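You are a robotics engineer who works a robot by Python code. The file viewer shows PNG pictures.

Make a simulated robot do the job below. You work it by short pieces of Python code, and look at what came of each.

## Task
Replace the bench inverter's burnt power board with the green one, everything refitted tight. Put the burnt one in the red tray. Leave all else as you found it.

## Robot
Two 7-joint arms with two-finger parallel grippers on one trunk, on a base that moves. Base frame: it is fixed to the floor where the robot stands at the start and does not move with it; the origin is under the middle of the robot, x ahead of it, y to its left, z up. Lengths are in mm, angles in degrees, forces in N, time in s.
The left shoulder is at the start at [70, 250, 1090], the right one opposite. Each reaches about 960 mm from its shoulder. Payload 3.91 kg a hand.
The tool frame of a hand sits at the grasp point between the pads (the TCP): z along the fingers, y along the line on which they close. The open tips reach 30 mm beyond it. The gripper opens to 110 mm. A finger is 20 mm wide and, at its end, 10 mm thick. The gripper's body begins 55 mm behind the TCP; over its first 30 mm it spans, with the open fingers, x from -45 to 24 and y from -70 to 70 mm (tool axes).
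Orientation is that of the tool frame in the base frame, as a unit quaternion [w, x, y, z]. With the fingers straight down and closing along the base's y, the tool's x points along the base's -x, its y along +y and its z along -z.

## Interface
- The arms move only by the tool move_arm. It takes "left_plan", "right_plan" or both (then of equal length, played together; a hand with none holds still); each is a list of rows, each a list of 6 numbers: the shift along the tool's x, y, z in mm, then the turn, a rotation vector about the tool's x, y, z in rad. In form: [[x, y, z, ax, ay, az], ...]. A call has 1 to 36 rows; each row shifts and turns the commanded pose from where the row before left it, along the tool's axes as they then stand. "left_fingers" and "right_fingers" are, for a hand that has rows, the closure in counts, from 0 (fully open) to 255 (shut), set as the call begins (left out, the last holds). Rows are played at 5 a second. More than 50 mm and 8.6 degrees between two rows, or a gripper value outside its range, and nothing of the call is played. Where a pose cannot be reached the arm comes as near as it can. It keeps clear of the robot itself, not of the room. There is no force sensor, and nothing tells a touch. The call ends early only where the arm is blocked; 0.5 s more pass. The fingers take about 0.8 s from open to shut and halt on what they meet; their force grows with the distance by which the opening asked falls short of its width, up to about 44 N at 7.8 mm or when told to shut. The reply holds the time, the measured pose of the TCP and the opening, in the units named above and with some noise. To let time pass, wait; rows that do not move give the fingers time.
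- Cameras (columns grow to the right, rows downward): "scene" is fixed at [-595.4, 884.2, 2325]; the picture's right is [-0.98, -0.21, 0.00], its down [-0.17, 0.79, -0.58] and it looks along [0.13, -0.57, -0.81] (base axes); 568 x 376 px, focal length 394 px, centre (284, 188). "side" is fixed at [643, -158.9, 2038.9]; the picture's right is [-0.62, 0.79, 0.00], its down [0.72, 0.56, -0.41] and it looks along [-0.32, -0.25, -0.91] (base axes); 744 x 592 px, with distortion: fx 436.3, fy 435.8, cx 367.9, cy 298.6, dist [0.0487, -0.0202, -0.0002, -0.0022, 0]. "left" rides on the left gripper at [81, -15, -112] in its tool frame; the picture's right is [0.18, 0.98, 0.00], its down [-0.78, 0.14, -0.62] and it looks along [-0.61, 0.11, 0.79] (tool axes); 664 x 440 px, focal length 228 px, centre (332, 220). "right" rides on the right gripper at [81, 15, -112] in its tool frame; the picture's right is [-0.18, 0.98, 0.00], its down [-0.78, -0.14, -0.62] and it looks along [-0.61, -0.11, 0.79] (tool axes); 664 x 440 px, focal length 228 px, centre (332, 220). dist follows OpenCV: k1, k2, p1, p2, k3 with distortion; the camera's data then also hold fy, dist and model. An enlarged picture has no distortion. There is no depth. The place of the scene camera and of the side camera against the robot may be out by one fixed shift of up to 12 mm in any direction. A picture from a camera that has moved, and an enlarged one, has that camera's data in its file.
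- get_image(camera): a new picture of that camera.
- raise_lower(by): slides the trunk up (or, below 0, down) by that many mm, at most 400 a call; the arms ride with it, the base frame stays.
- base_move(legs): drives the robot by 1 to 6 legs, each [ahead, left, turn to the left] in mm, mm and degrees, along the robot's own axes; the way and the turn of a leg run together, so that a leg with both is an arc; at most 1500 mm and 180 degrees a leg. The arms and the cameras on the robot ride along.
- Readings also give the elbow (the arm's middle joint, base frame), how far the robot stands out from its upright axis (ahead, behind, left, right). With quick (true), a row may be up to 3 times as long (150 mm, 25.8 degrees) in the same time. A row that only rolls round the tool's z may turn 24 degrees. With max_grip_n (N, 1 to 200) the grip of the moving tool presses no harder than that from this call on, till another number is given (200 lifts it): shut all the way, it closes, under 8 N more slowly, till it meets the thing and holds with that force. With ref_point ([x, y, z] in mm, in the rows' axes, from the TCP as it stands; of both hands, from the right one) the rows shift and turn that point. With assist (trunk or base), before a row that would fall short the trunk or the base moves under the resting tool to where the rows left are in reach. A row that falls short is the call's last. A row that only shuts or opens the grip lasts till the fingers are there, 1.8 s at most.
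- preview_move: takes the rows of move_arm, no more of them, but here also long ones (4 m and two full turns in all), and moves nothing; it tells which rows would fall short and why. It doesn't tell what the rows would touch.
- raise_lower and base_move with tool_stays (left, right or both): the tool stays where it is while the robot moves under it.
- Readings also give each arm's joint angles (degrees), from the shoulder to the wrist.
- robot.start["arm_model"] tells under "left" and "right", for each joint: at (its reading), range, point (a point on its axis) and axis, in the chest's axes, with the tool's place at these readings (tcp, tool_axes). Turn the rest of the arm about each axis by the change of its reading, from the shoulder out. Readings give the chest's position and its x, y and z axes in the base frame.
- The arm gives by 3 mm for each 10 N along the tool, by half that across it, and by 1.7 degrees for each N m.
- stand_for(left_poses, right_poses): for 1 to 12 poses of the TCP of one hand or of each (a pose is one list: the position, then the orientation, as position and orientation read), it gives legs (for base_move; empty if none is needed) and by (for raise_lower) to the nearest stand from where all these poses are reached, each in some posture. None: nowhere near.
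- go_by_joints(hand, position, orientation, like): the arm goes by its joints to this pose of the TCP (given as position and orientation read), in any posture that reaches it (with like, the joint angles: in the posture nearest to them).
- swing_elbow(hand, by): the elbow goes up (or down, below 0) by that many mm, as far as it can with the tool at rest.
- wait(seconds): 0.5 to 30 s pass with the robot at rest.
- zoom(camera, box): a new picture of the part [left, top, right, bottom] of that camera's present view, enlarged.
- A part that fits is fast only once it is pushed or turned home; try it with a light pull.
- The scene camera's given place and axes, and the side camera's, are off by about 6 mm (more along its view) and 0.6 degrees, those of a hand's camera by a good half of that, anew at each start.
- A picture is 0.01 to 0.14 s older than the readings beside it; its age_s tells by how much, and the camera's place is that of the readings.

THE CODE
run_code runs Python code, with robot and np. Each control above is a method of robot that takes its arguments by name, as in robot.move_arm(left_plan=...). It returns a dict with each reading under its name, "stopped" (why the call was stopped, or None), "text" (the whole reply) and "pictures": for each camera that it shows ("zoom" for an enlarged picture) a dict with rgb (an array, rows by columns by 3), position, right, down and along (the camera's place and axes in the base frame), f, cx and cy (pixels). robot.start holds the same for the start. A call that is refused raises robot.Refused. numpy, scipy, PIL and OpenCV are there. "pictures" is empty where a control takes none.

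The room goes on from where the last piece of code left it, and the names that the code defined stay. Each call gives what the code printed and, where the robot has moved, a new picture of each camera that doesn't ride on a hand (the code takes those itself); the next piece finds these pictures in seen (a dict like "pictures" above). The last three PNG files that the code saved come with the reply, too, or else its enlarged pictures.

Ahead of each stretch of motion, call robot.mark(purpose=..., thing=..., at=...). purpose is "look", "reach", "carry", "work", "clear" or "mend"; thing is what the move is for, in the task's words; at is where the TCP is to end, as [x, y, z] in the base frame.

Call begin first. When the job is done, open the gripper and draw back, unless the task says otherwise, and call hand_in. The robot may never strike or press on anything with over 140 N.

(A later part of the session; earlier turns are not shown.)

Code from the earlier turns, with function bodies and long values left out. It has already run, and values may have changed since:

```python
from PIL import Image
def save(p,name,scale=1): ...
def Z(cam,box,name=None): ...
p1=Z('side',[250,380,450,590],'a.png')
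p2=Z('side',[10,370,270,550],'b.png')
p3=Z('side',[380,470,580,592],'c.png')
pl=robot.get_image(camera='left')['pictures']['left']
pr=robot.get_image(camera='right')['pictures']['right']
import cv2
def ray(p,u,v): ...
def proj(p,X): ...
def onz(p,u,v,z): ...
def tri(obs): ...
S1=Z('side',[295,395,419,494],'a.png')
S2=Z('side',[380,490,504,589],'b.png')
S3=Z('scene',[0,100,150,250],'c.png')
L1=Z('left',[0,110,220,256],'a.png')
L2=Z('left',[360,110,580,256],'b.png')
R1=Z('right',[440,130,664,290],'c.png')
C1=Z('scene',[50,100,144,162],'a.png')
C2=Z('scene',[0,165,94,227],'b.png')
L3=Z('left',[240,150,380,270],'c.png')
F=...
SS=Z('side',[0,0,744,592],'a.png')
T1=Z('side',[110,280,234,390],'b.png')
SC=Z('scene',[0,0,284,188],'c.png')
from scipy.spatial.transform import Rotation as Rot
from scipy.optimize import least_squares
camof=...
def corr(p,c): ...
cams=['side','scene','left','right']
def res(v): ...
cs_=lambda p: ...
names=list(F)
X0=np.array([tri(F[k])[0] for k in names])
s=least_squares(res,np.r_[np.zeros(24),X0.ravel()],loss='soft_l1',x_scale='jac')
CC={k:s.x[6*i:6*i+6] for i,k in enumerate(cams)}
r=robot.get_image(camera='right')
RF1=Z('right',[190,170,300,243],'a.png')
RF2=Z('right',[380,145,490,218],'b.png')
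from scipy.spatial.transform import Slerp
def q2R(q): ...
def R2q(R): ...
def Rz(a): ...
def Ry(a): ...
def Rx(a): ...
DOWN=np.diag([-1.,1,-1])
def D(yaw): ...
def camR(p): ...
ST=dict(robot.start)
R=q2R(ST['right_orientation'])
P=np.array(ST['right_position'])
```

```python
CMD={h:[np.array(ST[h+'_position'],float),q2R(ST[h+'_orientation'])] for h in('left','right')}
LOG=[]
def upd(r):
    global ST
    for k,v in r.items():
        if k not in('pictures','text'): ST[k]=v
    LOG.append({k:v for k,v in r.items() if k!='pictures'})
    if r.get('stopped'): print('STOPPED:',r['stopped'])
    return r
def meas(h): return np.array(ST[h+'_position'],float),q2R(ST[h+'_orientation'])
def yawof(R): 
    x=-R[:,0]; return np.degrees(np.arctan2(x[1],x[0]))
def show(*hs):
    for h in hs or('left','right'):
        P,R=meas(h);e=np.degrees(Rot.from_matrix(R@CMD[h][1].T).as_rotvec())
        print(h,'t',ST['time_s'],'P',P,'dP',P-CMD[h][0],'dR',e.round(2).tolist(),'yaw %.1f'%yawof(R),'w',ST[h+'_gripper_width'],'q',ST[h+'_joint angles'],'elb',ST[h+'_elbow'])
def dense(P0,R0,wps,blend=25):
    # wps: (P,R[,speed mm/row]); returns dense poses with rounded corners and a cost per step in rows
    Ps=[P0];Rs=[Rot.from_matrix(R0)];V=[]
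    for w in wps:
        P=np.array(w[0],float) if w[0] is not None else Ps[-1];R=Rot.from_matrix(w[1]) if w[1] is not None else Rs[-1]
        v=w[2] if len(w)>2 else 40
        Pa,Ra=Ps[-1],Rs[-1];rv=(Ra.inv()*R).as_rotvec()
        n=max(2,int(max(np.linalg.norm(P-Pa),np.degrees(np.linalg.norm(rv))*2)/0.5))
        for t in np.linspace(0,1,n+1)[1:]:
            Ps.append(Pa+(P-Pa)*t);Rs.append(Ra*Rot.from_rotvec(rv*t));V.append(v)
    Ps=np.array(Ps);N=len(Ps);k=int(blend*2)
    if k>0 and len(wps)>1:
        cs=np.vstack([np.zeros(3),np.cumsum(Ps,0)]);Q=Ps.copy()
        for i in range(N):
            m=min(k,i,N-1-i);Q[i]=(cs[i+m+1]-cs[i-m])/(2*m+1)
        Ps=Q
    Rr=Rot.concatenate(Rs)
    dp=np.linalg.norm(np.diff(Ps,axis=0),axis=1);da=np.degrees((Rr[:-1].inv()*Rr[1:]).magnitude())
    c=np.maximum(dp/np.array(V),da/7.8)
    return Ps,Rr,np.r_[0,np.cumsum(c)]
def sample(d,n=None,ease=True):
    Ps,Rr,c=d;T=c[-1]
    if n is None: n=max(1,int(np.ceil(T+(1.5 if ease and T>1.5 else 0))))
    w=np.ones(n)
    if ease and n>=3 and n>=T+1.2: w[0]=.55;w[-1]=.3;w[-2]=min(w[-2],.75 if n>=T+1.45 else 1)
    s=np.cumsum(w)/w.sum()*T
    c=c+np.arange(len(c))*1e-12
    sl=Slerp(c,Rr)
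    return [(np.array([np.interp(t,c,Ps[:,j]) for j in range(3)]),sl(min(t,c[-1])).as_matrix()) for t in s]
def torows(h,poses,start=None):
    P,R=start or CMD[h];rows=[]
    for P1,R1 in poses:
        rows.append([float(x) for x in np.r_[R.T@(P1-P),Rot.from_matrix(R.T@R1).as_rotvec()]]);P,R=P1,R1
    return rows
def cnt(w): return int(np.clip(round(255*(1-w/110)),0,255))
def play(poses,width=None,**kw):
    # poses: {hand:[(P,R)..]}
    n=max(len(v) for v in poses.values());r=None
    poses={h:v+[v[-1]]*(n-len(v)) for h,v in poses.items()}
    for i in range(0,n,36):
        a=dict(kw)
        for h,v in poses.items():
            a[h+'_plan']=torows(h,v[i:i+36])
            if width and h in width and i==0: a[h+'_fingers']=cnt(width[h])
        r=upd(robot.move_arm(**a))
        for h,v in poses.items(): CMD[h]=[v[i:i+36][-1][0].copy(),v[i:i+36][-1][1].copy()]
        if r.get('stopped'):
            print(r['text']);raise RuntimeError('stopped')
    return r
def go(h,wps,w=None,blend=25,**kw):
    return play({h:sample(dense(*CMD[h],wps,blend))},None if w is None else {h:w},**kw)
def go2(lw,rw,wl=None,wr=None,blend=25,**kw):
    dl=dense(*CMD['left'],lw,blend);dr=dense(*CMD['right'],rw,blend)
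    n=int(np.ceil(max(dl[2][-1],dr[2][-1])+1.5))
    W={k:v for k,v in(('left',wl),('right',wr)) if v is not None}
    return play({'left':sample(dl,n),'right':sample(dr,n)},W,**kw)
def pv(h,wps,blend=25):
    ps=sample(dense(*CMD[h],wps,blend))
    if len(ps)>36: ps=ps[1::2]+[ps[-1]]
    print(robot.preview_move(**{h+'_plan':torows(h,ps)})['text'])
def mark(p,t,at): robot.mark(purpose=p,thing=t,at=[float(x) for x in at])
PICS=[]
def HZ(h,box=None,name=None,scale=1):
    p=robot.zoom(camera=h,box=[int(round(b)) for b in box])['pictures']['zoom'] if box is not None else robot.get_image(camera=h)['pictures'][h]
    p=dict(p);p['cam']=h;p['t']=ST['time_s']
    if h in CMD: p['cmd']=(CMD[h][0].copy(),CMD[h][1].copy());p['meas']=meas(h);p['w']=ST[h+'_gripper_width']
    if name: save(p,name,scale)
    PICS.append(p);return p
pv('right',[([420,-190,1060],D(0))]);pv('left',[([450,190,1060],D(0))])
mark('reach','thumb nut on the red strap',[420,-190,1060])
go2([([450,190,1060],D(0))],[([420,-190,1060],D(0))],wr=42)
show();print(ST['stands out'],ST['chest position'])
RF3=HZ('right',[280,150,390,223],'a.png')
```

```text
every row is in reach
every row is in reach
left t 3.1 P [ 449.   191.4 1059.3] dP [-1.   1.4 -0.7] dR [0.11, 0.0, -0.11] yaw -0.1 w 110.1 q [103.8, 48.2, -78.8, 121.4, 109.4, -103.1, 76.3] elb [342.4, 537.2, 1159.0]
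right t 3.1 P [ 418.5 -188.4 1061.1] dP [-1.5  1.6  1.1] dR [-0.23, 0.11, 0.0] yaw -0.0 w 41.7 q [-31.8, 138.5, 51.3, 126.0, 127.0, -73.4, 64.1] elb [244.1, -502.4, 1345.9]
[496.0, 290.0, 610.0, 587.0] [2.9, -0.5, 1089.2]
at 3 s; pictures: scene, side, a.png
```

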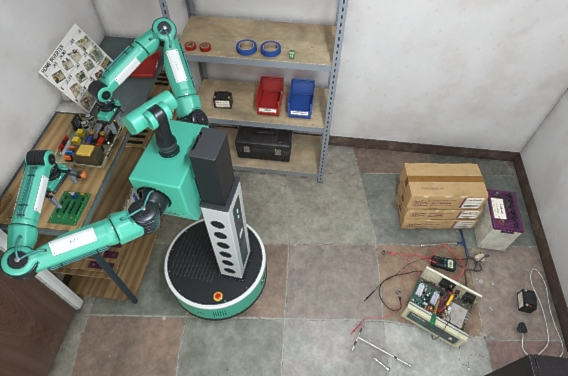

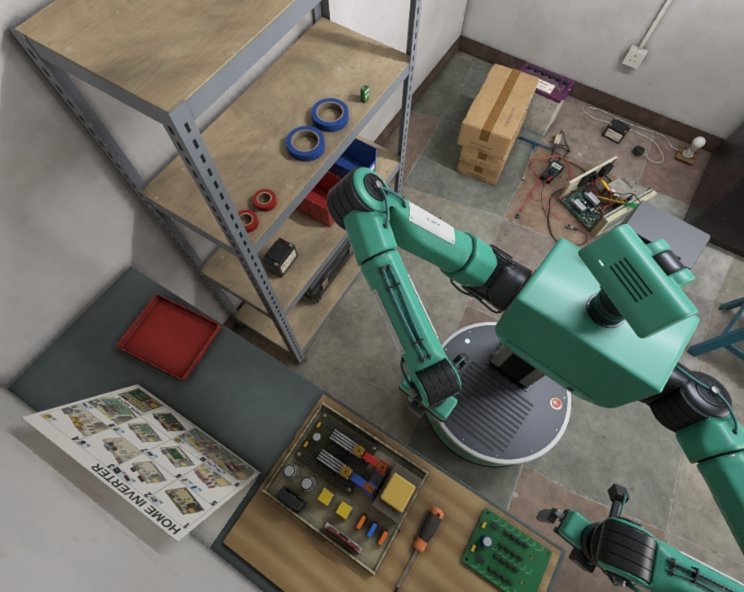

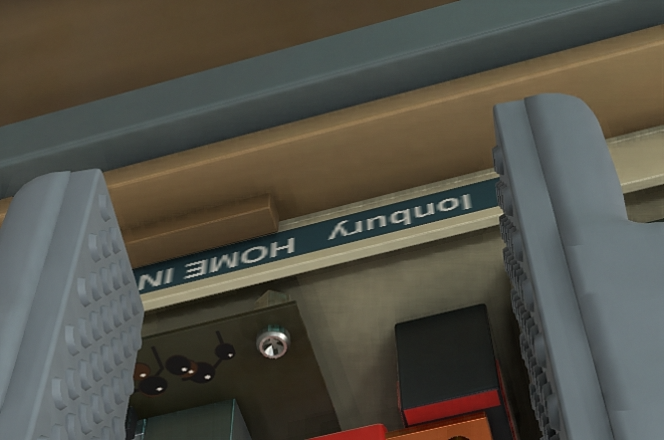

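```python
G1=HZ('side',[448,493,572,592],'a.png')
G2=HZ('left',[200,120,480,290],'b.png')
G3=HZ('scene',[0,150,180,376],'c.png')
sc=corr(seen['scene'],CC['scene'])
print('door foot',onz(sc,80,307,0),onz(sc,48,376,0),'bench leg',onz(sc,135,302,0))
```

```text
door foot [770.8 360.2   0. ] [744.8 742.5   0. ] bench leg [463.3 259.8   0. ]
at 3 s; pictures: a.png, b.png, c.png
```

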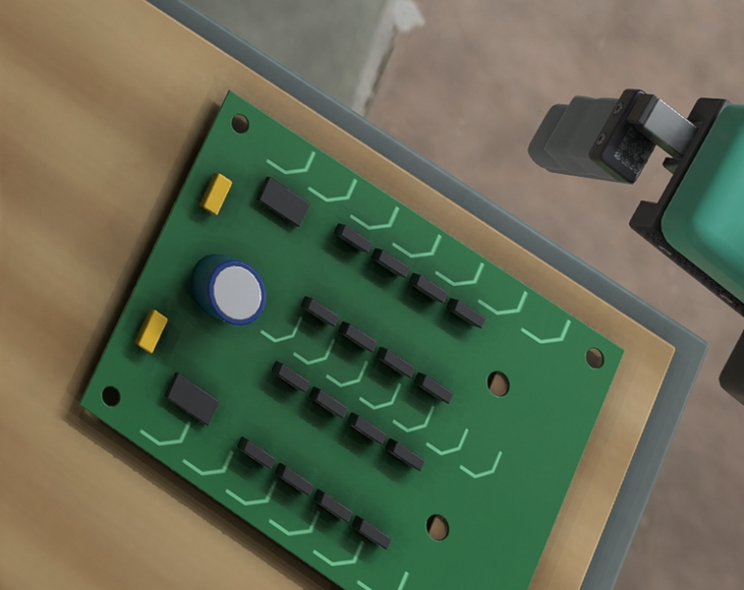

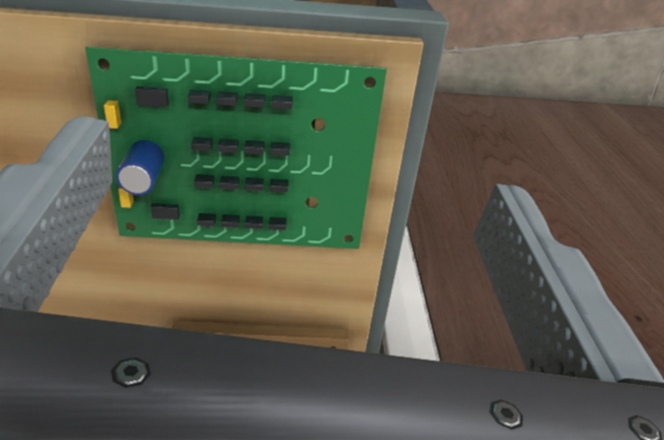

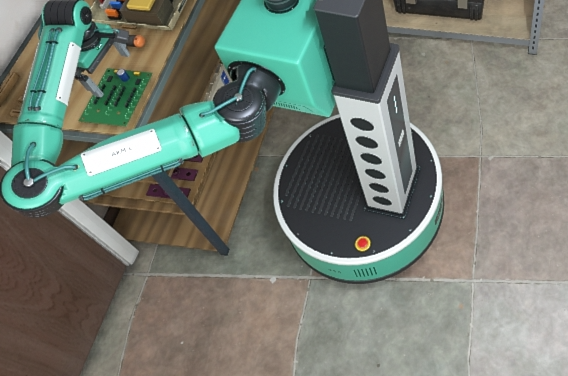

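```python
b0=np.array(ST['robot x, y, heading'])
mark('reach','thumb nut on the red strap',[560,-280,1060])
r=upd(robot.base_move(legs=[[140,-90,0]]))
print(r['text'])
for h in CMD: CMD[h]=list(meas(h))
RA=HZ('right',None,'a.png',1.5)
RB=HZ('right',[250,130,450,263],'b.png')
LA=HZ('left',None,'c.png',1.5)
```

```text
time_s: 5.0
left_position: [590.6, 100.8, 1059.3]
left_orientation: [-0.001, 0.001, 1.0, 0.001]
left_gripper_width: 110.1
left_joint angles: [103.8, 48.3, -78.8, 121.3, 109.4, -103.2, 76.3]
left_elbow: [483.5, 443.9, 1160.8]
right_position: [560.3, -280.3, 1061.6]
right_orientation: [-0.001, 0.0, 1.0, -0.002]
right_gripper_width: 41.7
right_joint angles: [-31.9, 138.5, 51.3, 125.9, 127.0, -73.4, 64.1]
right_elbow: [385.6, -593.4, 1348.4]
trunk travel left (down, up): [-525.0, 415.0]
robot x, y, heading: [139.2, -89.4, -0.0]
stands out: [498.0, 290.0, 609.0, 587.0]
chest position: [144.2, -90.7, 1090.1]
chest axes: [[1.0, -0.0001, -0.0041], [0.0001, 1.0, 0.0003], [0.0041, -0.0003, 1.0]]
at 5 s; pictures: scene, side, a.png, b.png, c.png
```

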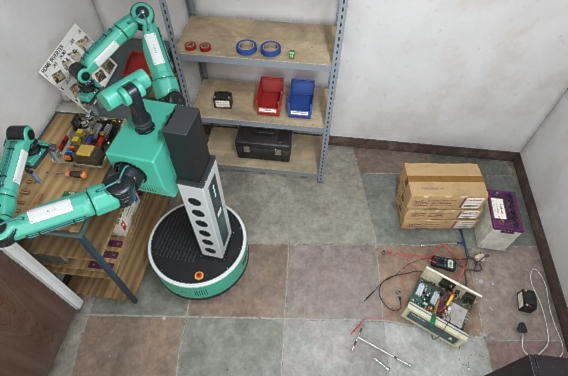

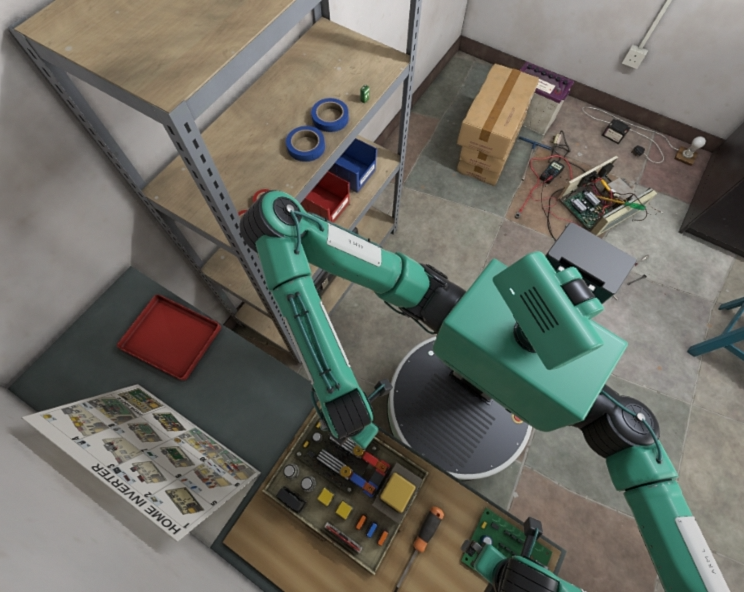

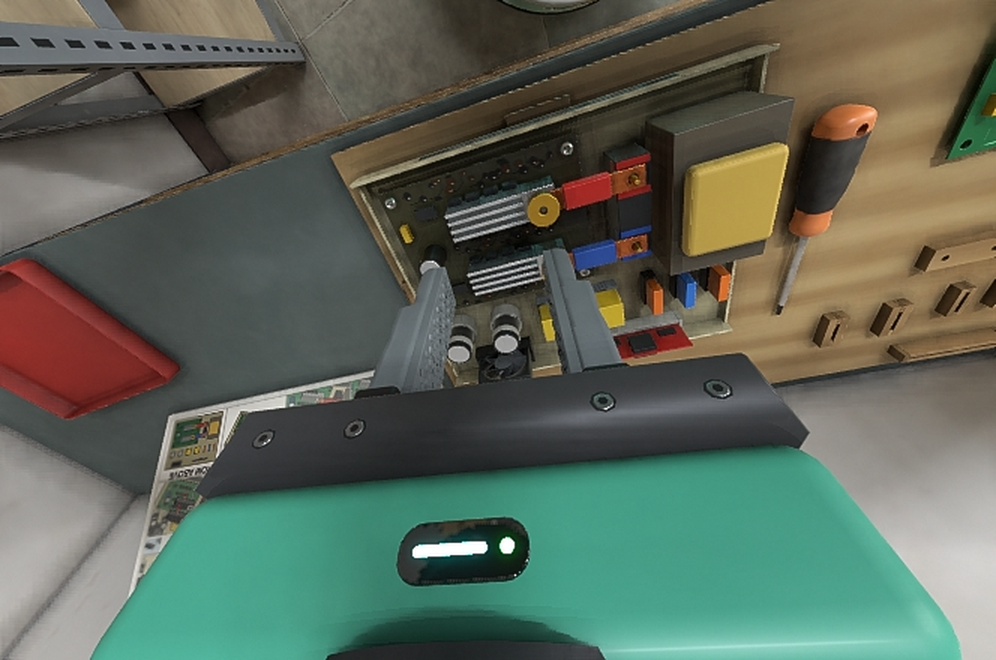

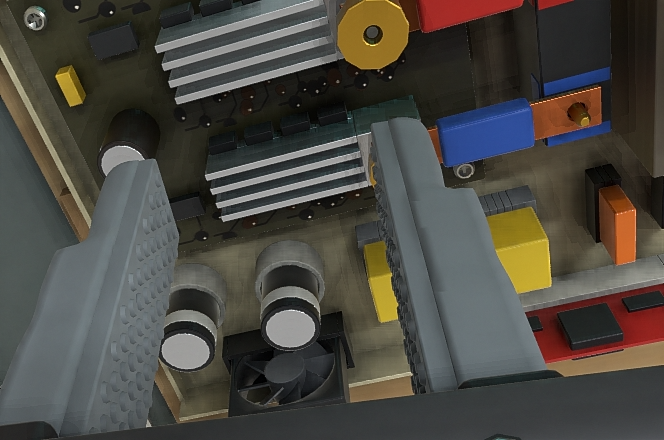

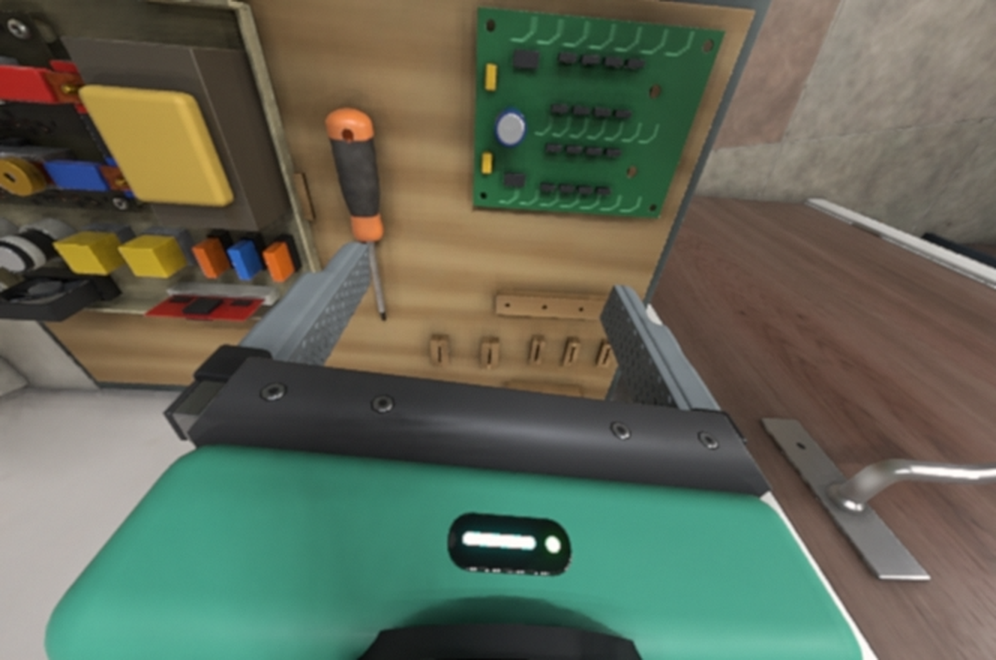

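```python
MR={'right':np.array([[-0.1775,0.9841,0.0],[-0.7757,-0.1399,-0.6154],[-0.6056,-0.1092,0.7882]]).T,
    'left':np.array([[0.1775,0.9841,0.0],[-0.7757,0.1399,-0.6154],[-0.6056,0.1092,0.7882]]).T}
for h in MR:
    U,_,Vt=np.linalg.svd(MR[h]);MR[h]=U@Vt
MP={'right':np.array([81,15.,-112]),'left':np.array([81,-15.,-112])}
def cray(p,u,v):
    d=np.array([(u-p['cx'])/p['f'],(v-p['cy'])/p['f'],1]);return d/np.linalg.norm(d)
ob=[(RF1,354,96,-1,109.9,1),(RF3,102,170,-1,41.7,1),(RF2,217,82,1,109.9,1),(RF3,494,105,1,41.7,1),(RF1,416,231,-1,109.9,-1),(RF3,144,310,-1,41.7,-1),(RF2,208,248,1,109.9,-1)]
def rf(v):
    P=MP['right']+v[:3];R=Rot.from_rotvec(v[3:6]).as_matrix()@MR['right'];r=[]
    for p,u,w,s,wd,sx in ob:
        X=R.T@(np.array([sx*v[6],s*(wd/2+v[7]),30])-P)
        r+=[p['cx']+p['f']*X[0]/X[2]-u,p['cy']+p['f']*X[1]/X[2]-w]
    return np.r_[r,v[3:6]/0.005]
s=least_squares(rf,np.r_[np.zeros(6),10,0]);print(s.x[:3],np.degrees(s.x[3:6]).round(2).tolist(),s.x[6:],s.fun)
RC=HZ('right',[335,85,446,159],'a.png')
RD=HZ('right',[250,100,361,174],'b.png')
LB=HZ('left',[310,170,421,244],'c.png')
```

```text
[-4.7 -0.4  4.6] [0.29, -0.02, -0.21] [9.7 1. ] [-0.3 -1.6 -0.7 -1.4 -0.3  2.1 -0.   0.9  0.4  0.8  0.7  2.5  0.4 -3.3  1.  -0.1 -0.7]
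at 5 s; pictures: a.png, b.png, c.png
```

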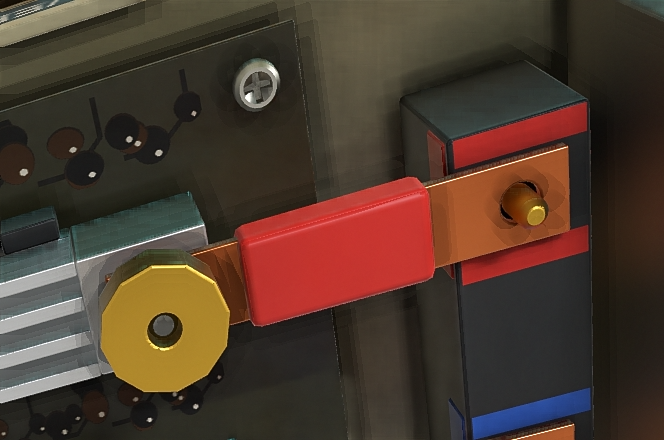

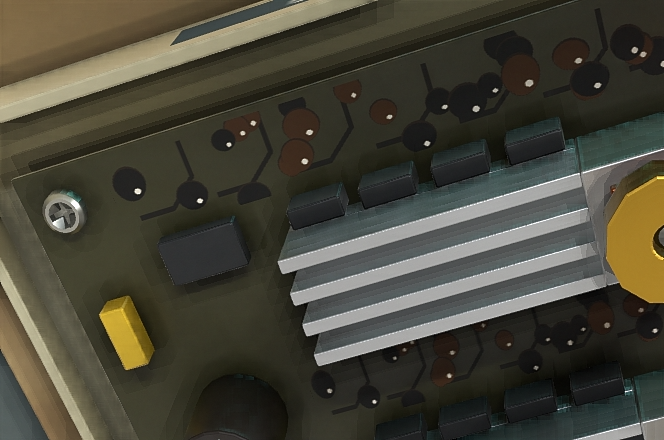

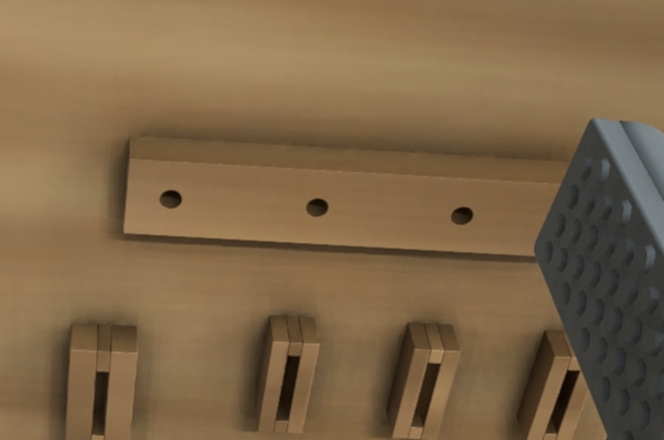

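```python
for k,ps in dict(side=[S1,S2,SS,T1,p1,p2,p3],scene=[C1,C2,S3,SC],left=[L1,L2,L3,pl],right=[R1,pr,RF1,RF2]).items():
    for p in ps:
        p['cam']=k;p['t']=0.0
        if k in CMD: p['meas']=(np.array(robot.start[k+'_position'],float),q2R(robot.start[k+'_orientation']))
OBS=[(p,k,u,v,1.5) for k in F for p,u,v in F[k]]
def add(p,sg=1.0,**kw):
    for k,(u,v) in kw.items(): OBS.append((p,k,u,v,sg))
add(RC,B=(258,86),nr=(166,329),pr=(536,214),tb1=(447,140),tb2=(588,100),se1=(568,145),se2=(570,232),bcB=(294,20))
add(RD,A=(63,215))
add(RB,1.0,A=(35,18),nr=(373,34),pb=(585,120),D=(464,171))
add(S1,1.5,D=(326,563),se1=(554,427),se2=(533,464),tb2=(571,424),tb1=(519,387))
add(RF3,B=(273,346))
add(G1,gA=(240,123),gB=(595,357),gC=(111,396),gs1=(498,383),gs2=(437,527),gcap=(237,292))
add(G2,gA=(104,64),gB=(370,82),gC=(130,227),gD=(348,238),gs1=(318,124),gs2=(312,202),gcap=(134,179))
add(L2,gB=(514,113),gD=(375,343))
LC=HZ('left',[305,0,495,150],'a.png')
LD=HZ('left',[0,0,150,150],'b.png')
FOB={'right':ob,'left':[]}
LF=HZ('left',[180,140,291,214],'c.png')
```

```text
at 5 s; pictures: a.png, b.png, c.png
```

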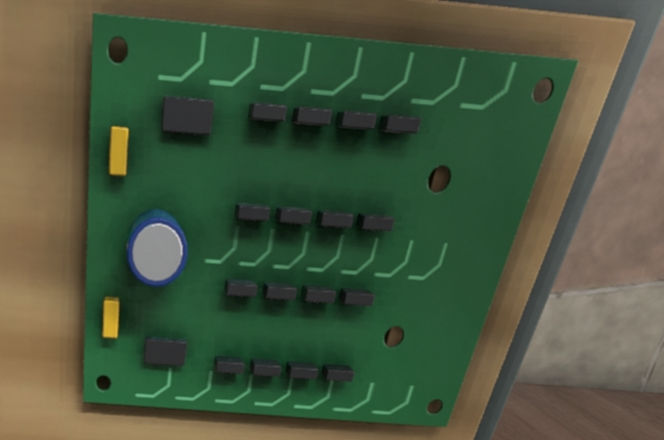

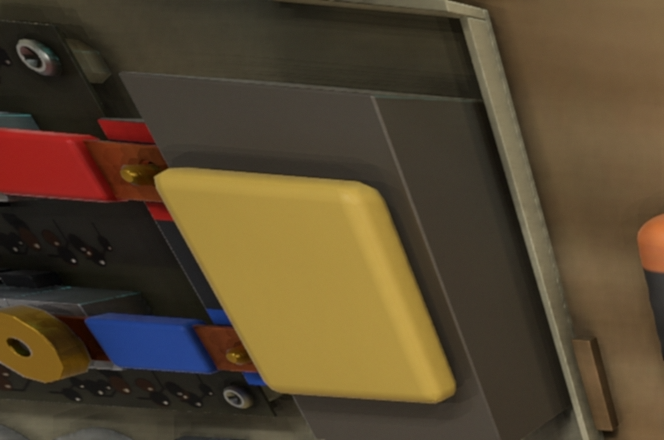

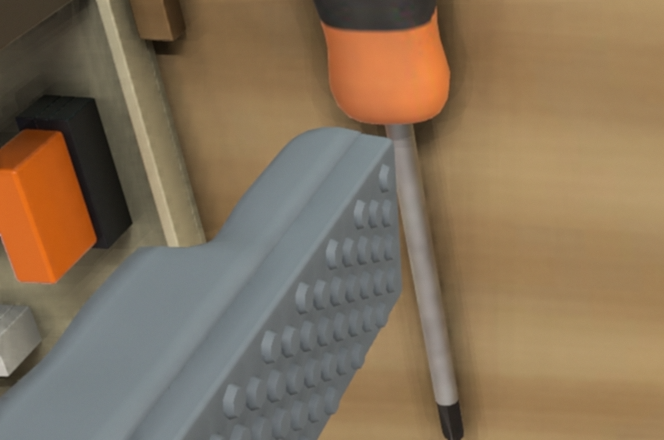

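```python
add(LC,gA=(118,49),gB=(542,90),gC=(104,383),gD=(435,406),gs1=(440,178),gs2=(395,336),gcap=(156,252))
add(LD,B=(34,56),nb=(19,347),pr=(129,175),pb=(232,357),D=(235,398))
FOB['left']=[(LF,393,141,-1,110.1,1),(LF,402,288,-1,110.1,-1),(LB,594,119,1,110.1,1),(LB,534,250,1,110.1,-1)]
CAL={c:np.zeros(6) for c in cams};PTS={};POSE={}
def picpose(p):
    h=p['cam'];R=camR(p)@MR[h].T;U,_,Vt=np.linalg.svd(R);R=U@Vt;P=p['position']-R@MP[h]
    if 'meas' in p:
        P=(P+p['meas'][0])/2;R=R@Rot.from_rotvec(Rot.from_matrix(R.T@p['meas'][1]).as_rotvec()/2).as_matrix()
    return P,R
def handcam(h,c=None):
    c=CAL[h] if c is None else c
    return MP[h]+c[:3],Rot.from_rotvec(c[3:]).as_matrix()@MR[h]
def withpose(p,P,R):
    q=dict(p);q['position']=P;q['right'],q['down'],q['along']=R.T;return q
def W(p):
    h=p['cam']
    if h not in MP: return corr(p,CAL[h])
    P,R=POSE.get((h,p['t'])) or picpose(p);a,B=handcam(h)
    return withpose(p,P+R@a,R@B)
def TF(p): return withpose(p,*handcam(p['cam']))
from scipy.sparse import lil_matrix
FING=np.array([9.7,1.0])
def bundle(verbose=True,extra=None):
    global FING
    from collections import Counter
    n=Counter(o[1] for o in OBS);names=[k for k in n if len({(o[0]['cam'],o[0]['t'] if o[0]['cam'] in MP else 0) for o in OBS if o[1]==k})>1]
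    ob=[o for o in OBS if o[1] in names]
    keys=[];base=[]
    for o in ob:
        k=(o[0]['cam'],o[0]['t'])
        if k[0] in MP and k not in keys: keys.append(k);base.append(picpose(o[0]))
    X0=np.array([tri([(W(o[0]),o[2],o[3]) for o in ob if o[1]==k])[0] for k in names])
    ip=np.array([names.index(o[1]) for o in ob]);ic=np.array([cams.index(o[0]['cam']) if o[0]['cam'] not in MP else 4+keys.index((o[0]['cam'],o[0]['t'])) for o in ob])
    K=np.array([[o[0]['f'],o[0]['cx'],o[0]['cy'],o[2],o[3],o[4]] for o in ob]);nk=len(keys)
    fx={'side':(SS['position'],camR(SS)),'scene':(SC['position'],camR(SC))}
    def f(v):
        c=v[:24].reshape(4,6);fg=v[24:26];e=v[26:26+6*nk].reshape(-1,6);X=v[26+6*nk:].reshape(-1,3)
        CP=np.zeros((4+nk,3));CR=np.zeros((4+nk,3,3));Rc=Rot.from_rotvec(c[:,3:]).as_matrix();Re=Rot.from_rotvec(e[:,3:]).as_matrix()
        for i in(0,1): CP[i]=fx[cams[i]][0]+c[i,:3];CR[i]=Rc[i]@fx[cams[i]][1]
        hc={cams[i]:(MP[cams[i]]+c[i,:3],Rc[i]@MR[cams[i]]) for i in(2,3)}
        for j,(k,(P,R)) in enumerate(zip(keys,base)):
            R=Re[j]@R;CP[4+j]=P+e[j,:3]+R@hc[k[0]][0];CR[4+j]=R@hc[k[0]][1]
        Y=np.einsum('nij,ni->nj',CR[ic],X[ip]-CP[ic])
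        r=[((K[:,1:3]+K[:,:1]*Y[:,:2]/Y[:,2:]-K[:,3:5])/K[:,5:]).ravel()]
        for h in FOB:
            for p,u,w,s,wd,sx in FOB[h]:
                Y=hc[h][1].T@(np.array([sx*fg[0],s*(wd/2+fg[1]),30])-hc[h][0])
                r.append(np.array([p['cx']+p['f']*Y[0]/Y[2]-u,p['cy']+p['f']*Y[1]/Y[2]-w])/4)
        r+=[(c[:2]/[9,9,9,.008,.008,.008]).ravel(),(c[2:]/[4,4,4,.005,.005,.005]).ravel(),(e/[.5,.5,.5,.0015,.0015,.0015]).ravel()]
        return np.concatenate(r)
    v0=np.r_[np.concatenate([CAL[k] for k in cams]),FING,np.zeros(6*nk),X0.ravel()]
    s=least_squares(f,v0,loss='soft_l1',f_scale=2,x_scale='jac',max_nfev=40)
    for i,k in enumerate(cams): CAL[k]=s.x[6*i:6*i+6]
    FING=s.x[24:26];e=s.x[26:26+6*nk].reshape(-1,6)
    for j,k in enumerate(keys): POSE[k]=(base[j][0]+e[j,:3],Rot.from_rotvec(e[j,3:]).as_matrix()@base[j][1])
    for k,x in zip(names,s.x[26+6*nk:].reshape(-1,3)): PTS[k]=x
    rr=s.fun[:2*len(ob)].reshape(-1,2)
    if verbose:
        for k in cams: print(k,CAL[k][:3],np.degrees(CAL[k][3:]).round(2).tolist())
        print('fing',FING,'rms',rr.std().round(2),'finger res',s.fun[2*len(ob):2*len(ob)+2*sum(len(v) for v in FOB.values())]*4)
        print('bad',[(o[0]['cam'],o[0]['t'],o[1],r.round(1).tolist()) for o,r in zip(ob,rr) if np.abs(r).max()>2.5])
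        print('pose dev max',np.abs(e[:,:3]).max().round(2),np.degrees(np.abs(e[:,3:]).max()).round(2))
bundle()
for k,x in PTS.items(): print(k,x)
```

```text
side [-5.7 -8.3  1. ] [-0.12, -0.03, 0.3]
scene [-1.9  2.   5.2] [-0.26, 0.03, 0.28]
left [-0.4  3.2  2. ] [0.02, 0.18, 0.16]
right [-3.8 -0.4  3.7] [0.16, -0.19, -0.04]
fing [9.7 1.2] rms 0.41 finger res [ 1.2  0.4 -1.4 -0.2 -1.8  0.8  1.   0.4  1.8  1.2  0.1  2.1 -0.6 -6.3 -0.5 -0.8 -0.8  4.  -0.3 -1.   2.  -1.4]
bad []
pose dev max 0.27 0.05
A [ 561.3 -374.9  871.4]
B [ 545.3 -223.1  871.7]
C [ 673.3 -363.2  871.9]
nr [ 576.3 -248.   909.6]
nb [ 632.3 -242.4  909.4]
pr [ 569.  -178.2  904. ]
pb [ 624.6 -172.6  904.2]
cap [ 615.1 -350.9  899.7]
gC [600.7  92.3 860.6]
gcap [543.  104.1 891.1]
hole [568.6 -12.9 882.5]
gA [489.1  80.7 860.2]
gs1 [504.  207.3 859.3]
gs2 [559.9 213.2 859.5]
cornerFL [754.1 -55.8 874.8]
tip [757.3   3.2 856.4]
post1 [ 914.4 -396.6 1111.7]
post2 [ 957.6 -813.3 1109.8]
post3 [ 808.3 -827.3  852.4]
post4 [ 766.5 -414.9  844.5]
tb1 [ 556.7 -191.3  890.9]
tb2 [ 554.5 -165.6  890.4]
se1 [ 560.2 -170.5  895.9]
se2 [ 576.5 -168.5  895. ]
D [ 657.4 -211.9  871.6]
gB [473.3 232.1 859.4]
gD [584.4 243.3 860.8]
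at 5 s; pictures: none, as the robot has not moved
```

```python
vs=np.array([onz(W(RC),*uv,909.6) for uv in [(147,268),(180,265),(210,278),(229,305),(229,339),(211,371),(182,390),(150,392),(120,379),(102,350),(102,318),(119,286)]])
c=vs.mean(0);d=vs-c;print(c,np.linalg.norm(d,axis=1),np.degrees(np.arctan2(d[:,1],d[:,0]))%30)
fl=(np.degrees(np.angle(np.exp(12j*np.arctan2(d[:,1],d[:,0])).sum()))/12+15)%30
y0=fl-120 if fl-120>-99 else fl-90
print('flat',fl,y0)
tg=[576.3,-248,968]
pv('right',[(tg,D(y0))])
mark('reach','thumb nut on the red strap',tg)
go('right',[(tg,D(y0))],w=40)
show('right')
RE=HZ('right',[270,140,420,240],'a.png')
RE0=HZ('right',None,'b.png',1.5)
```

```text
[ 576.3 -248.2  909.6] [12.2 12.1 12.2 12.6 12.6 12.6 12.6 12.4 12.6 12.5 12.3 12.3] [10.4 11.2 11.4 11.3 11.5  9.8  9.8 10.8 10.3  8.5  9.8  8.7]
flat 25.291775934595844 -94.70822406540415
every row is in reach
right t 8.3 P [ 574.8 -245.4  967.4] dP [-1.5  2.6 -0.6] dR [0.07, -0.25, 0.09] yaw -94.6 w 40.1 q [-43.6, 145.2, 49.4, 127.2, 115.8, -61.9, 167.0] elb [452.4, -558.4, 1323.8]
at 8 s; pictures: scene, side, a.png, b.png
```

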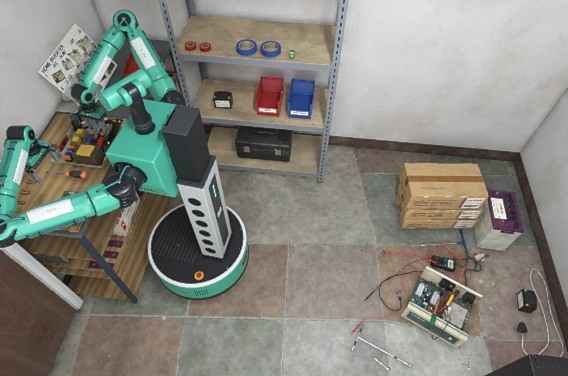

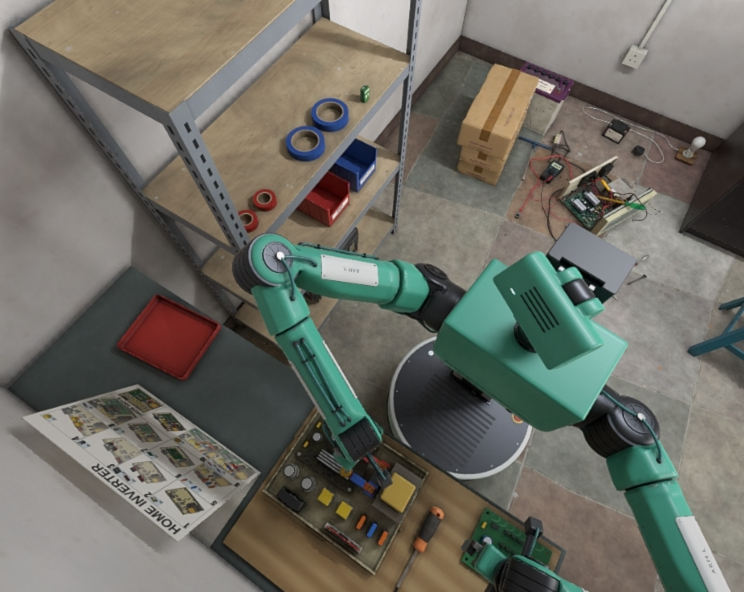

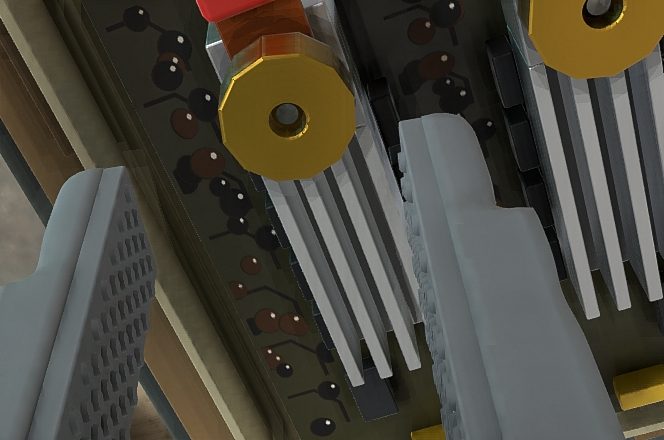

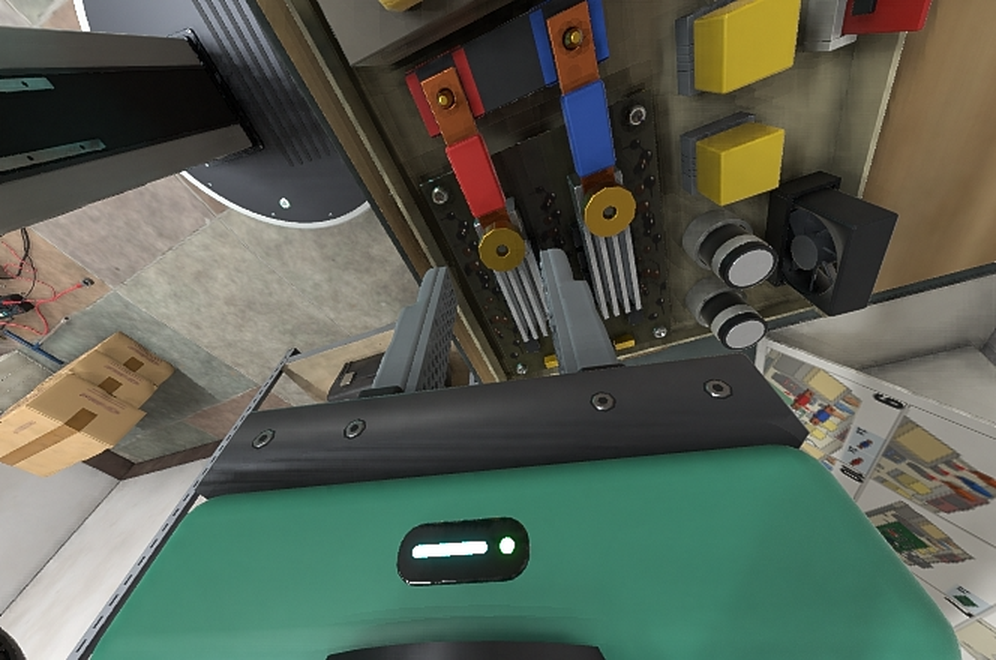

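```python
from PIL import ImageDraw
def full(h):
    return HZ(h)
def zat(h,X,k=6,p0=None):
    p0=p0 or full(h);u,v=proj(W(p0),X);Hh,Ww=p0['rgb'].shape[:2];w,hh=np.ceil(Ww/k),np.ceil(Hh/k)
    l=np.clip(u-w/2,0,Ww-w);t=np.clip(v-hh/2,0,Hh-hh)
    return HZ(h,[l,t,l+w,t+hh])
def ortho(p,c,half,px=300,yaw=0,gain=1):
    # top view of the plane z=c[2]: up = +x (turned by yaw), left = +y
    s=2*half/px;j,i=np.meshgrid(np.arange(px)+.5,np.arange(px)+.5)
    L=np.stack([(px/2-i)*s,(px/2-j)*s,0*i],-1)@Rz(yaw).T+np.array(c,float)
    uv=(proj(W(p),L.reshape(-1,3)).reshape(px,px,2)-.5).astype(np.float32)
    return np.clip(cv2.remap(p['rgb'],uv[...,0],uv[...,1],cv2.INTER_CUBIC)*float(gain),0,255).astype(np.uint8)
MON=[]
def mont(items,name,half=8,px=300,cols=4,rings=(),gain=1):
    # items: (pic,label,centre[,half]); 1 tick = 1 mm
    global MON
    MON=[];n=len(items);im=Image.new('RGB',(px*min(n,cols),px*((n+cols-1)//cols)));dr=ImageDraw.Draw(im)
    for i,it in enumerate(items):
        p,k,c=it[:3];hf=it[3] if len(it)>3 else half;ox,oy=px*(i%cols),px*(i//cols);s=px/2/hf
        im.paste(Image.fromarray(ortho(p,c,hf,px,gain=gain)),(ox,oy));cx,cy=ox+px/2,oy+px/2
        for a in range(-int(hf),int(hf)+1):
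            r=1.2 if a%5==0 else .5
            for x,y in((cx+a*s,cy),(cx,cy+a*s)): dr.ellipse([x-r,y-r,x+r,y+r],fill=(0,255,255))
        for r in rings: dr.ellipse([cx-r*s,cy-r*s,cx+r*s,cy+r*s],outline=(255,0,255))
        dr.text((ox+3,oy+3),k,fill=(255,255,0));MON.append((p,k,np.array(c,float),s,cx,cy,W(p)))
    im.save(name)
def pick(i,x,y,sg=1.0,keep=True):
    p,k,c,s,cx,cy,w=MON[i];X=c+np.array([(cy-y)/s,(cx-x)/s,0])
    if keep:
        u,v=proj(w,X);OBS.append((p,k,u,v,sg))
    return X
p0=full('right')
its=[(zat('right',PTS[k],p0=p0),k,PTS[k],14 if k[0]=='n' else 7) for k in('nr','nb','pr','pb','A','B','C','D')]
mont(its,'a.png')
```

```text
at 8 s; pictures: a.png
```

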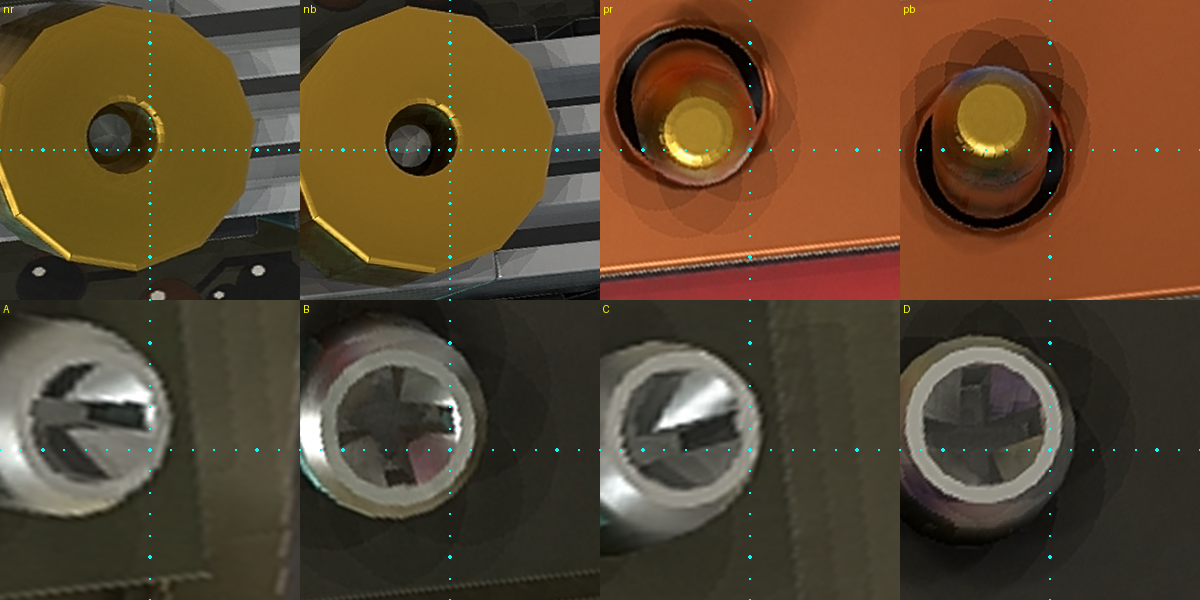

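```python
for i,xy in enumerate([(124,137),(423,139),(699,131),(992,119),(97,412),(396,426),(680,425),(984,425)]): pick(i,*xy,sg=0.7)
FOB['right']+=[(RE,125,166,-1,40.1,1),(RE,399,122,1,40.1,1)]
bundle()
for k in('nr','nb','pr','pb','A','B','C','D'): print(k,PTS[k])
its=[(RC,'nr',PTS['nr'],14),(RC,'B',PTS['B']),(RC,'pr',PTS['pr']),(RD,'A',PTS['A']),(RF3,'B',PTS['B']),(RB,'D',PTS['D']),(S1,'A',PTS['A']),(S1,'B',PTS['B']),(S1,'C',PTS['C']),(S1,'D',PTS['D']),(S1,'nr',PTS['nr'],14),(S1,'nb',PTS['nb'],14)]
mont(its,'a.png',half=7)
```

```text
side [-5.2 -8.6 -0.9] [-0.07, -0.06, 0.38]
scene [-0.6 -0.   3.9] [-0.23, 0.05, 0.34]
left [-1.2  3.   3.3] [-0.07, 0.18, 0.09]
right [-4.6 -0.8  5.6] [0.08, -0.29, -0.1]
fing [9.6 0.7] rms 0.43 finger res [-1.6  0.2 -0.2 -0.9 -1.1  0.4 -2.2  0.5 -0.8  1.   1.2  1.4 -0.2 -6.7  0.1  0.6  0.2 -0.1 -0.4 -1.  -0.9  3.4 -0.7 -0.8  1.5 -1.7]
bad []
pose dev max 0.78 0.09
nr [ 577.5 -247.4  908. ]
nb [ 633.3 -241.7  907.7]
pr [ 569.9 -177.7  902.6]
pb [ 625.9 -171.8  902.9]
A [ 562.9 -374.3  869.9]
B [ 546.5 -222.4  870.2]
C [ 674.5 -362.4  870. ]
D [ 658.4 -210.7  870.3]
at 8 s; pictures: a.png
```

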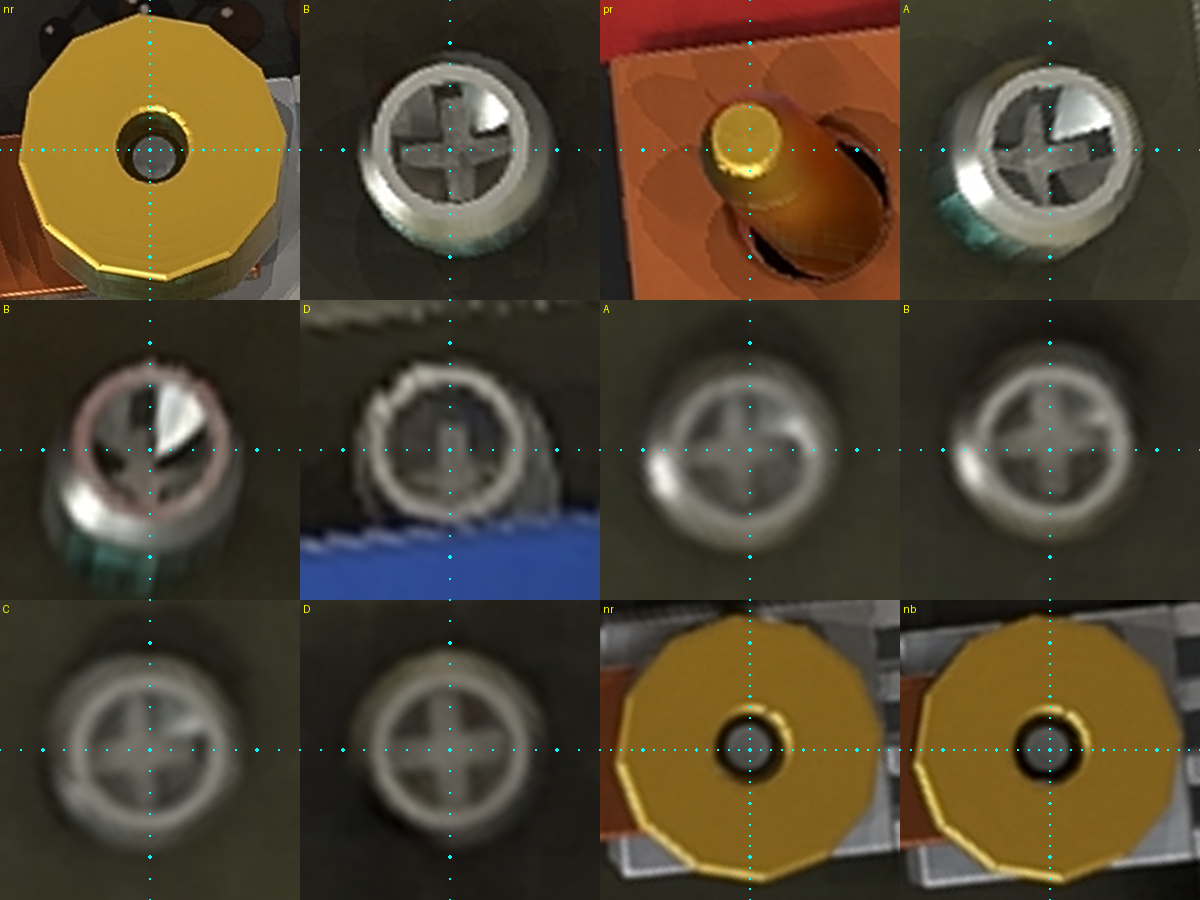

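```python
def repick(i,x,y,sg=0.7):
    p,k=MON[i][:2];OBS[:]=[o for o in OBS if not(o[0] is p and o[1]==k)];return pick(i,x,y,sg)
for i,xy in enumerate([(153,145),(451,140),(746,137),(1057,141),(152,440),(447,442),(747,451),(1051,441),(147,750),(452,751),(751,746),(1050,746)]): repick(i,*xy)
bundle(False)
for k in('nr','nb','pr','pb','A','B','C','D'): print(k,PTS[k])
c=(PTS['nr']+PTS['pr'])/2;c[2]=899
RE1=zat('right',c,3,p0)
mont([(p,'s',c) for p in(RC,RE1,S1,L1,R1,LD)],'a.png',half=25,px=400,cols=3)
```

```text
nr [ 577.6 -247.6  908.1]
nb [ 633.4 -241.7  908. ]
pr [ 570.1 -177.7  903.1]
pb [ 626.  -171.8  903.2]
A [ 563.  -374.5  870.2]
B [ 546.7 -222.5  870.6]
C [ 674.6 -362.4  870.4]
D [ 658.4 -210.7  870.9]
at 8 s; pictures: a.png
```

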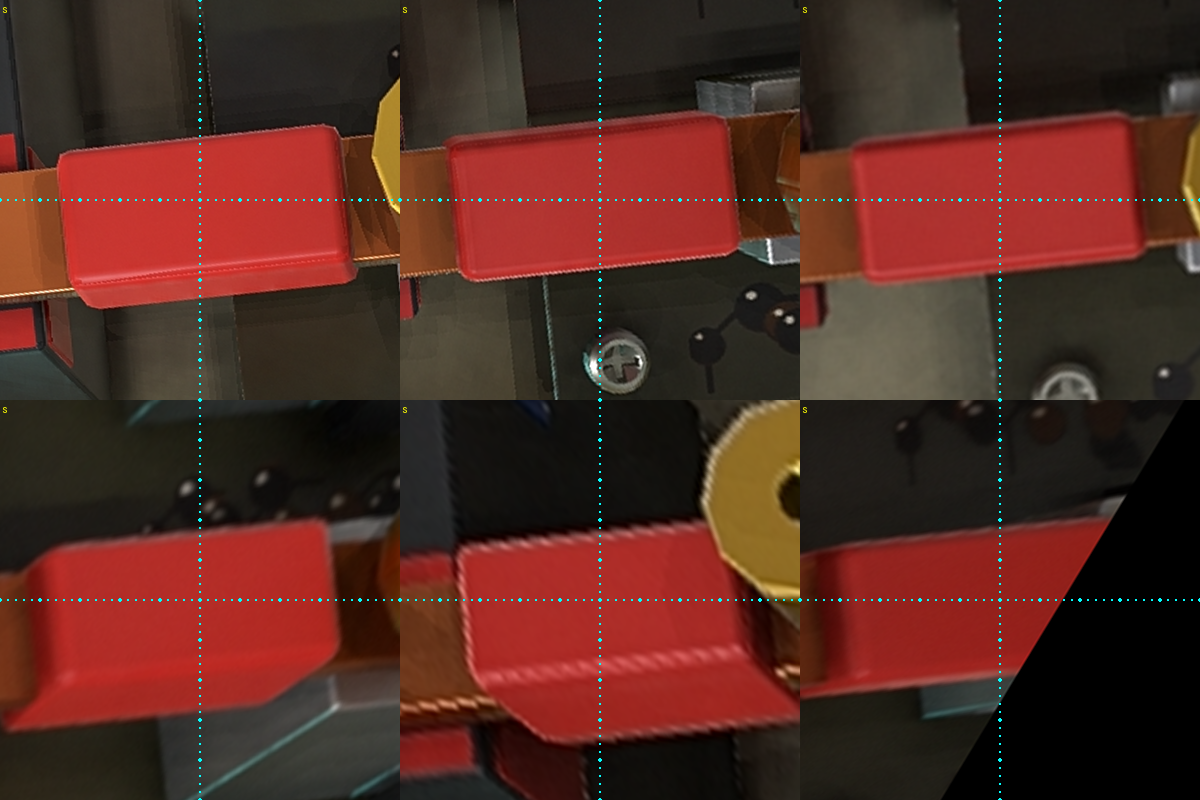

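```python
def sync(h,g=0.7,gr=0.5,p=None):
    p=p or full(h);P,R=POSE.get((h,p['t'])) or picpose(p)
    CMD[h][0]=CMD[h][0]+g*(P-CMD[h][0])
    CMD[h][1]=Rot.from_rotvec(gr*Rot.from_matrix(R@CMD[h][1].T).as_rotvec()).as_matrix()@CMD[h][1]
def grip(h,w,**kw): return play({h:[tuple(CMD[h])]},{h:w},**kw)
sync('right',1,0.7)
NR=PTS['nr'].copy();NB=PTS['nb'].copy()
tg=[NR[0],NR[1],931.5]
mark('reach','thumb nut on the red strap',tg)
go('right',[([NR[0],NR[1],950],D(y0),15),(tg,D(y0),10)],w=34,blend=5)
show('right')
N1=HZ('right',[280,150,391,224],'a.png')
def intool(p,u,v,z):
    q=TF(p);return onz(q,u,v,z)
print(proj(W(N1),NR),proj(TF(N1),[0,0,23.5]))
```

```text
right t 9.6 P [ 577.4 -246.9  931.1] dP [-0.2  0.7 -0.4] dR [-0.01, -0.16, -0.07] yaw -94.8 w 33.9 q [-47.7, 146.2, 47.1, 127.6, 110.5, -58.3, 169.4] elb [470.5, -550.8, 1308.5]
[310.  243.8] [306.3 240.7]
at 10 s; pictures: scene, side, a.png
```

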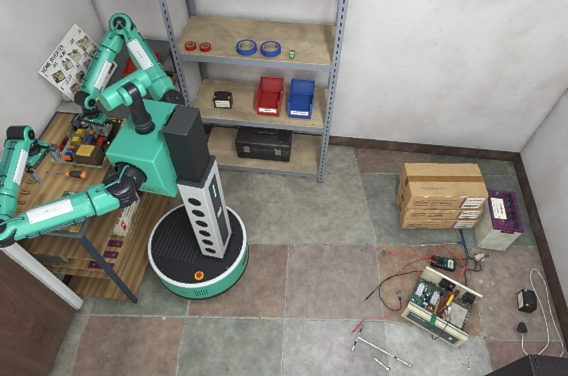

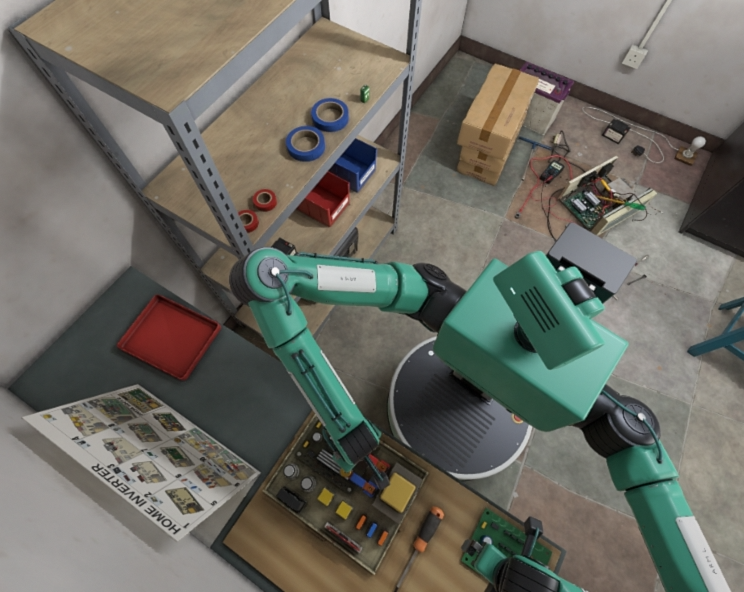

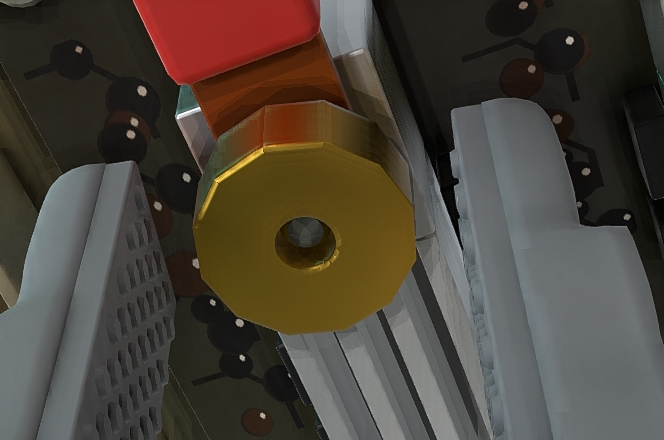

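```python
def roll(h,ang,dz=0,step=22,w=None,pre=0,**kw):
    # ang>0: anticlockwise seen from above (hand pointing down)
    P,R=CMD[h];n=int(np.ceil(abs(ang)/step))
    ps=[(P,R)]*pre+[(P+np.array([0,0,dz*t]),R@Rz(-ang*t)) for t in np.arange(1,n+1)/n]
    return play({h:ps},None if w is None else{h:w},**kw)
mark('work','thumb nut on the red strap',CMD['right'][0])
grip('right',0);show('right')
N2=HZ('right',[280,150,391,224],'a.png')
roll('right',120,step=15);show('right')
N3=HZ('right',[280,150,391,224],'b.png')
```

```text
right t 10.2 P [ 577.4 -246.9  931.2] dP [-0.2  0.7 -0.3] dR [-0.08, -0.08, -0.07] yaw -94.8 w 23.4 q [-47.7, 146.2, 47.1, 127.6, 110.6, -58.4, 169.4] elb [470.5, -550.8, 1308.5]
right t 12.2 P [ 577.7 -246.4  931.5] dP [ 0.1  1.2 -0. ] dR [0.22, 0.05, 0.36] yaw 25.7 w 23.4 q [-57.7, 140.2, 59.1, 127.7, 104.6, -68.6, 52.9] elb [482.5, -584.4, 1252.3]
at 12 s; pictures: scene, side, a.png, b.png
```

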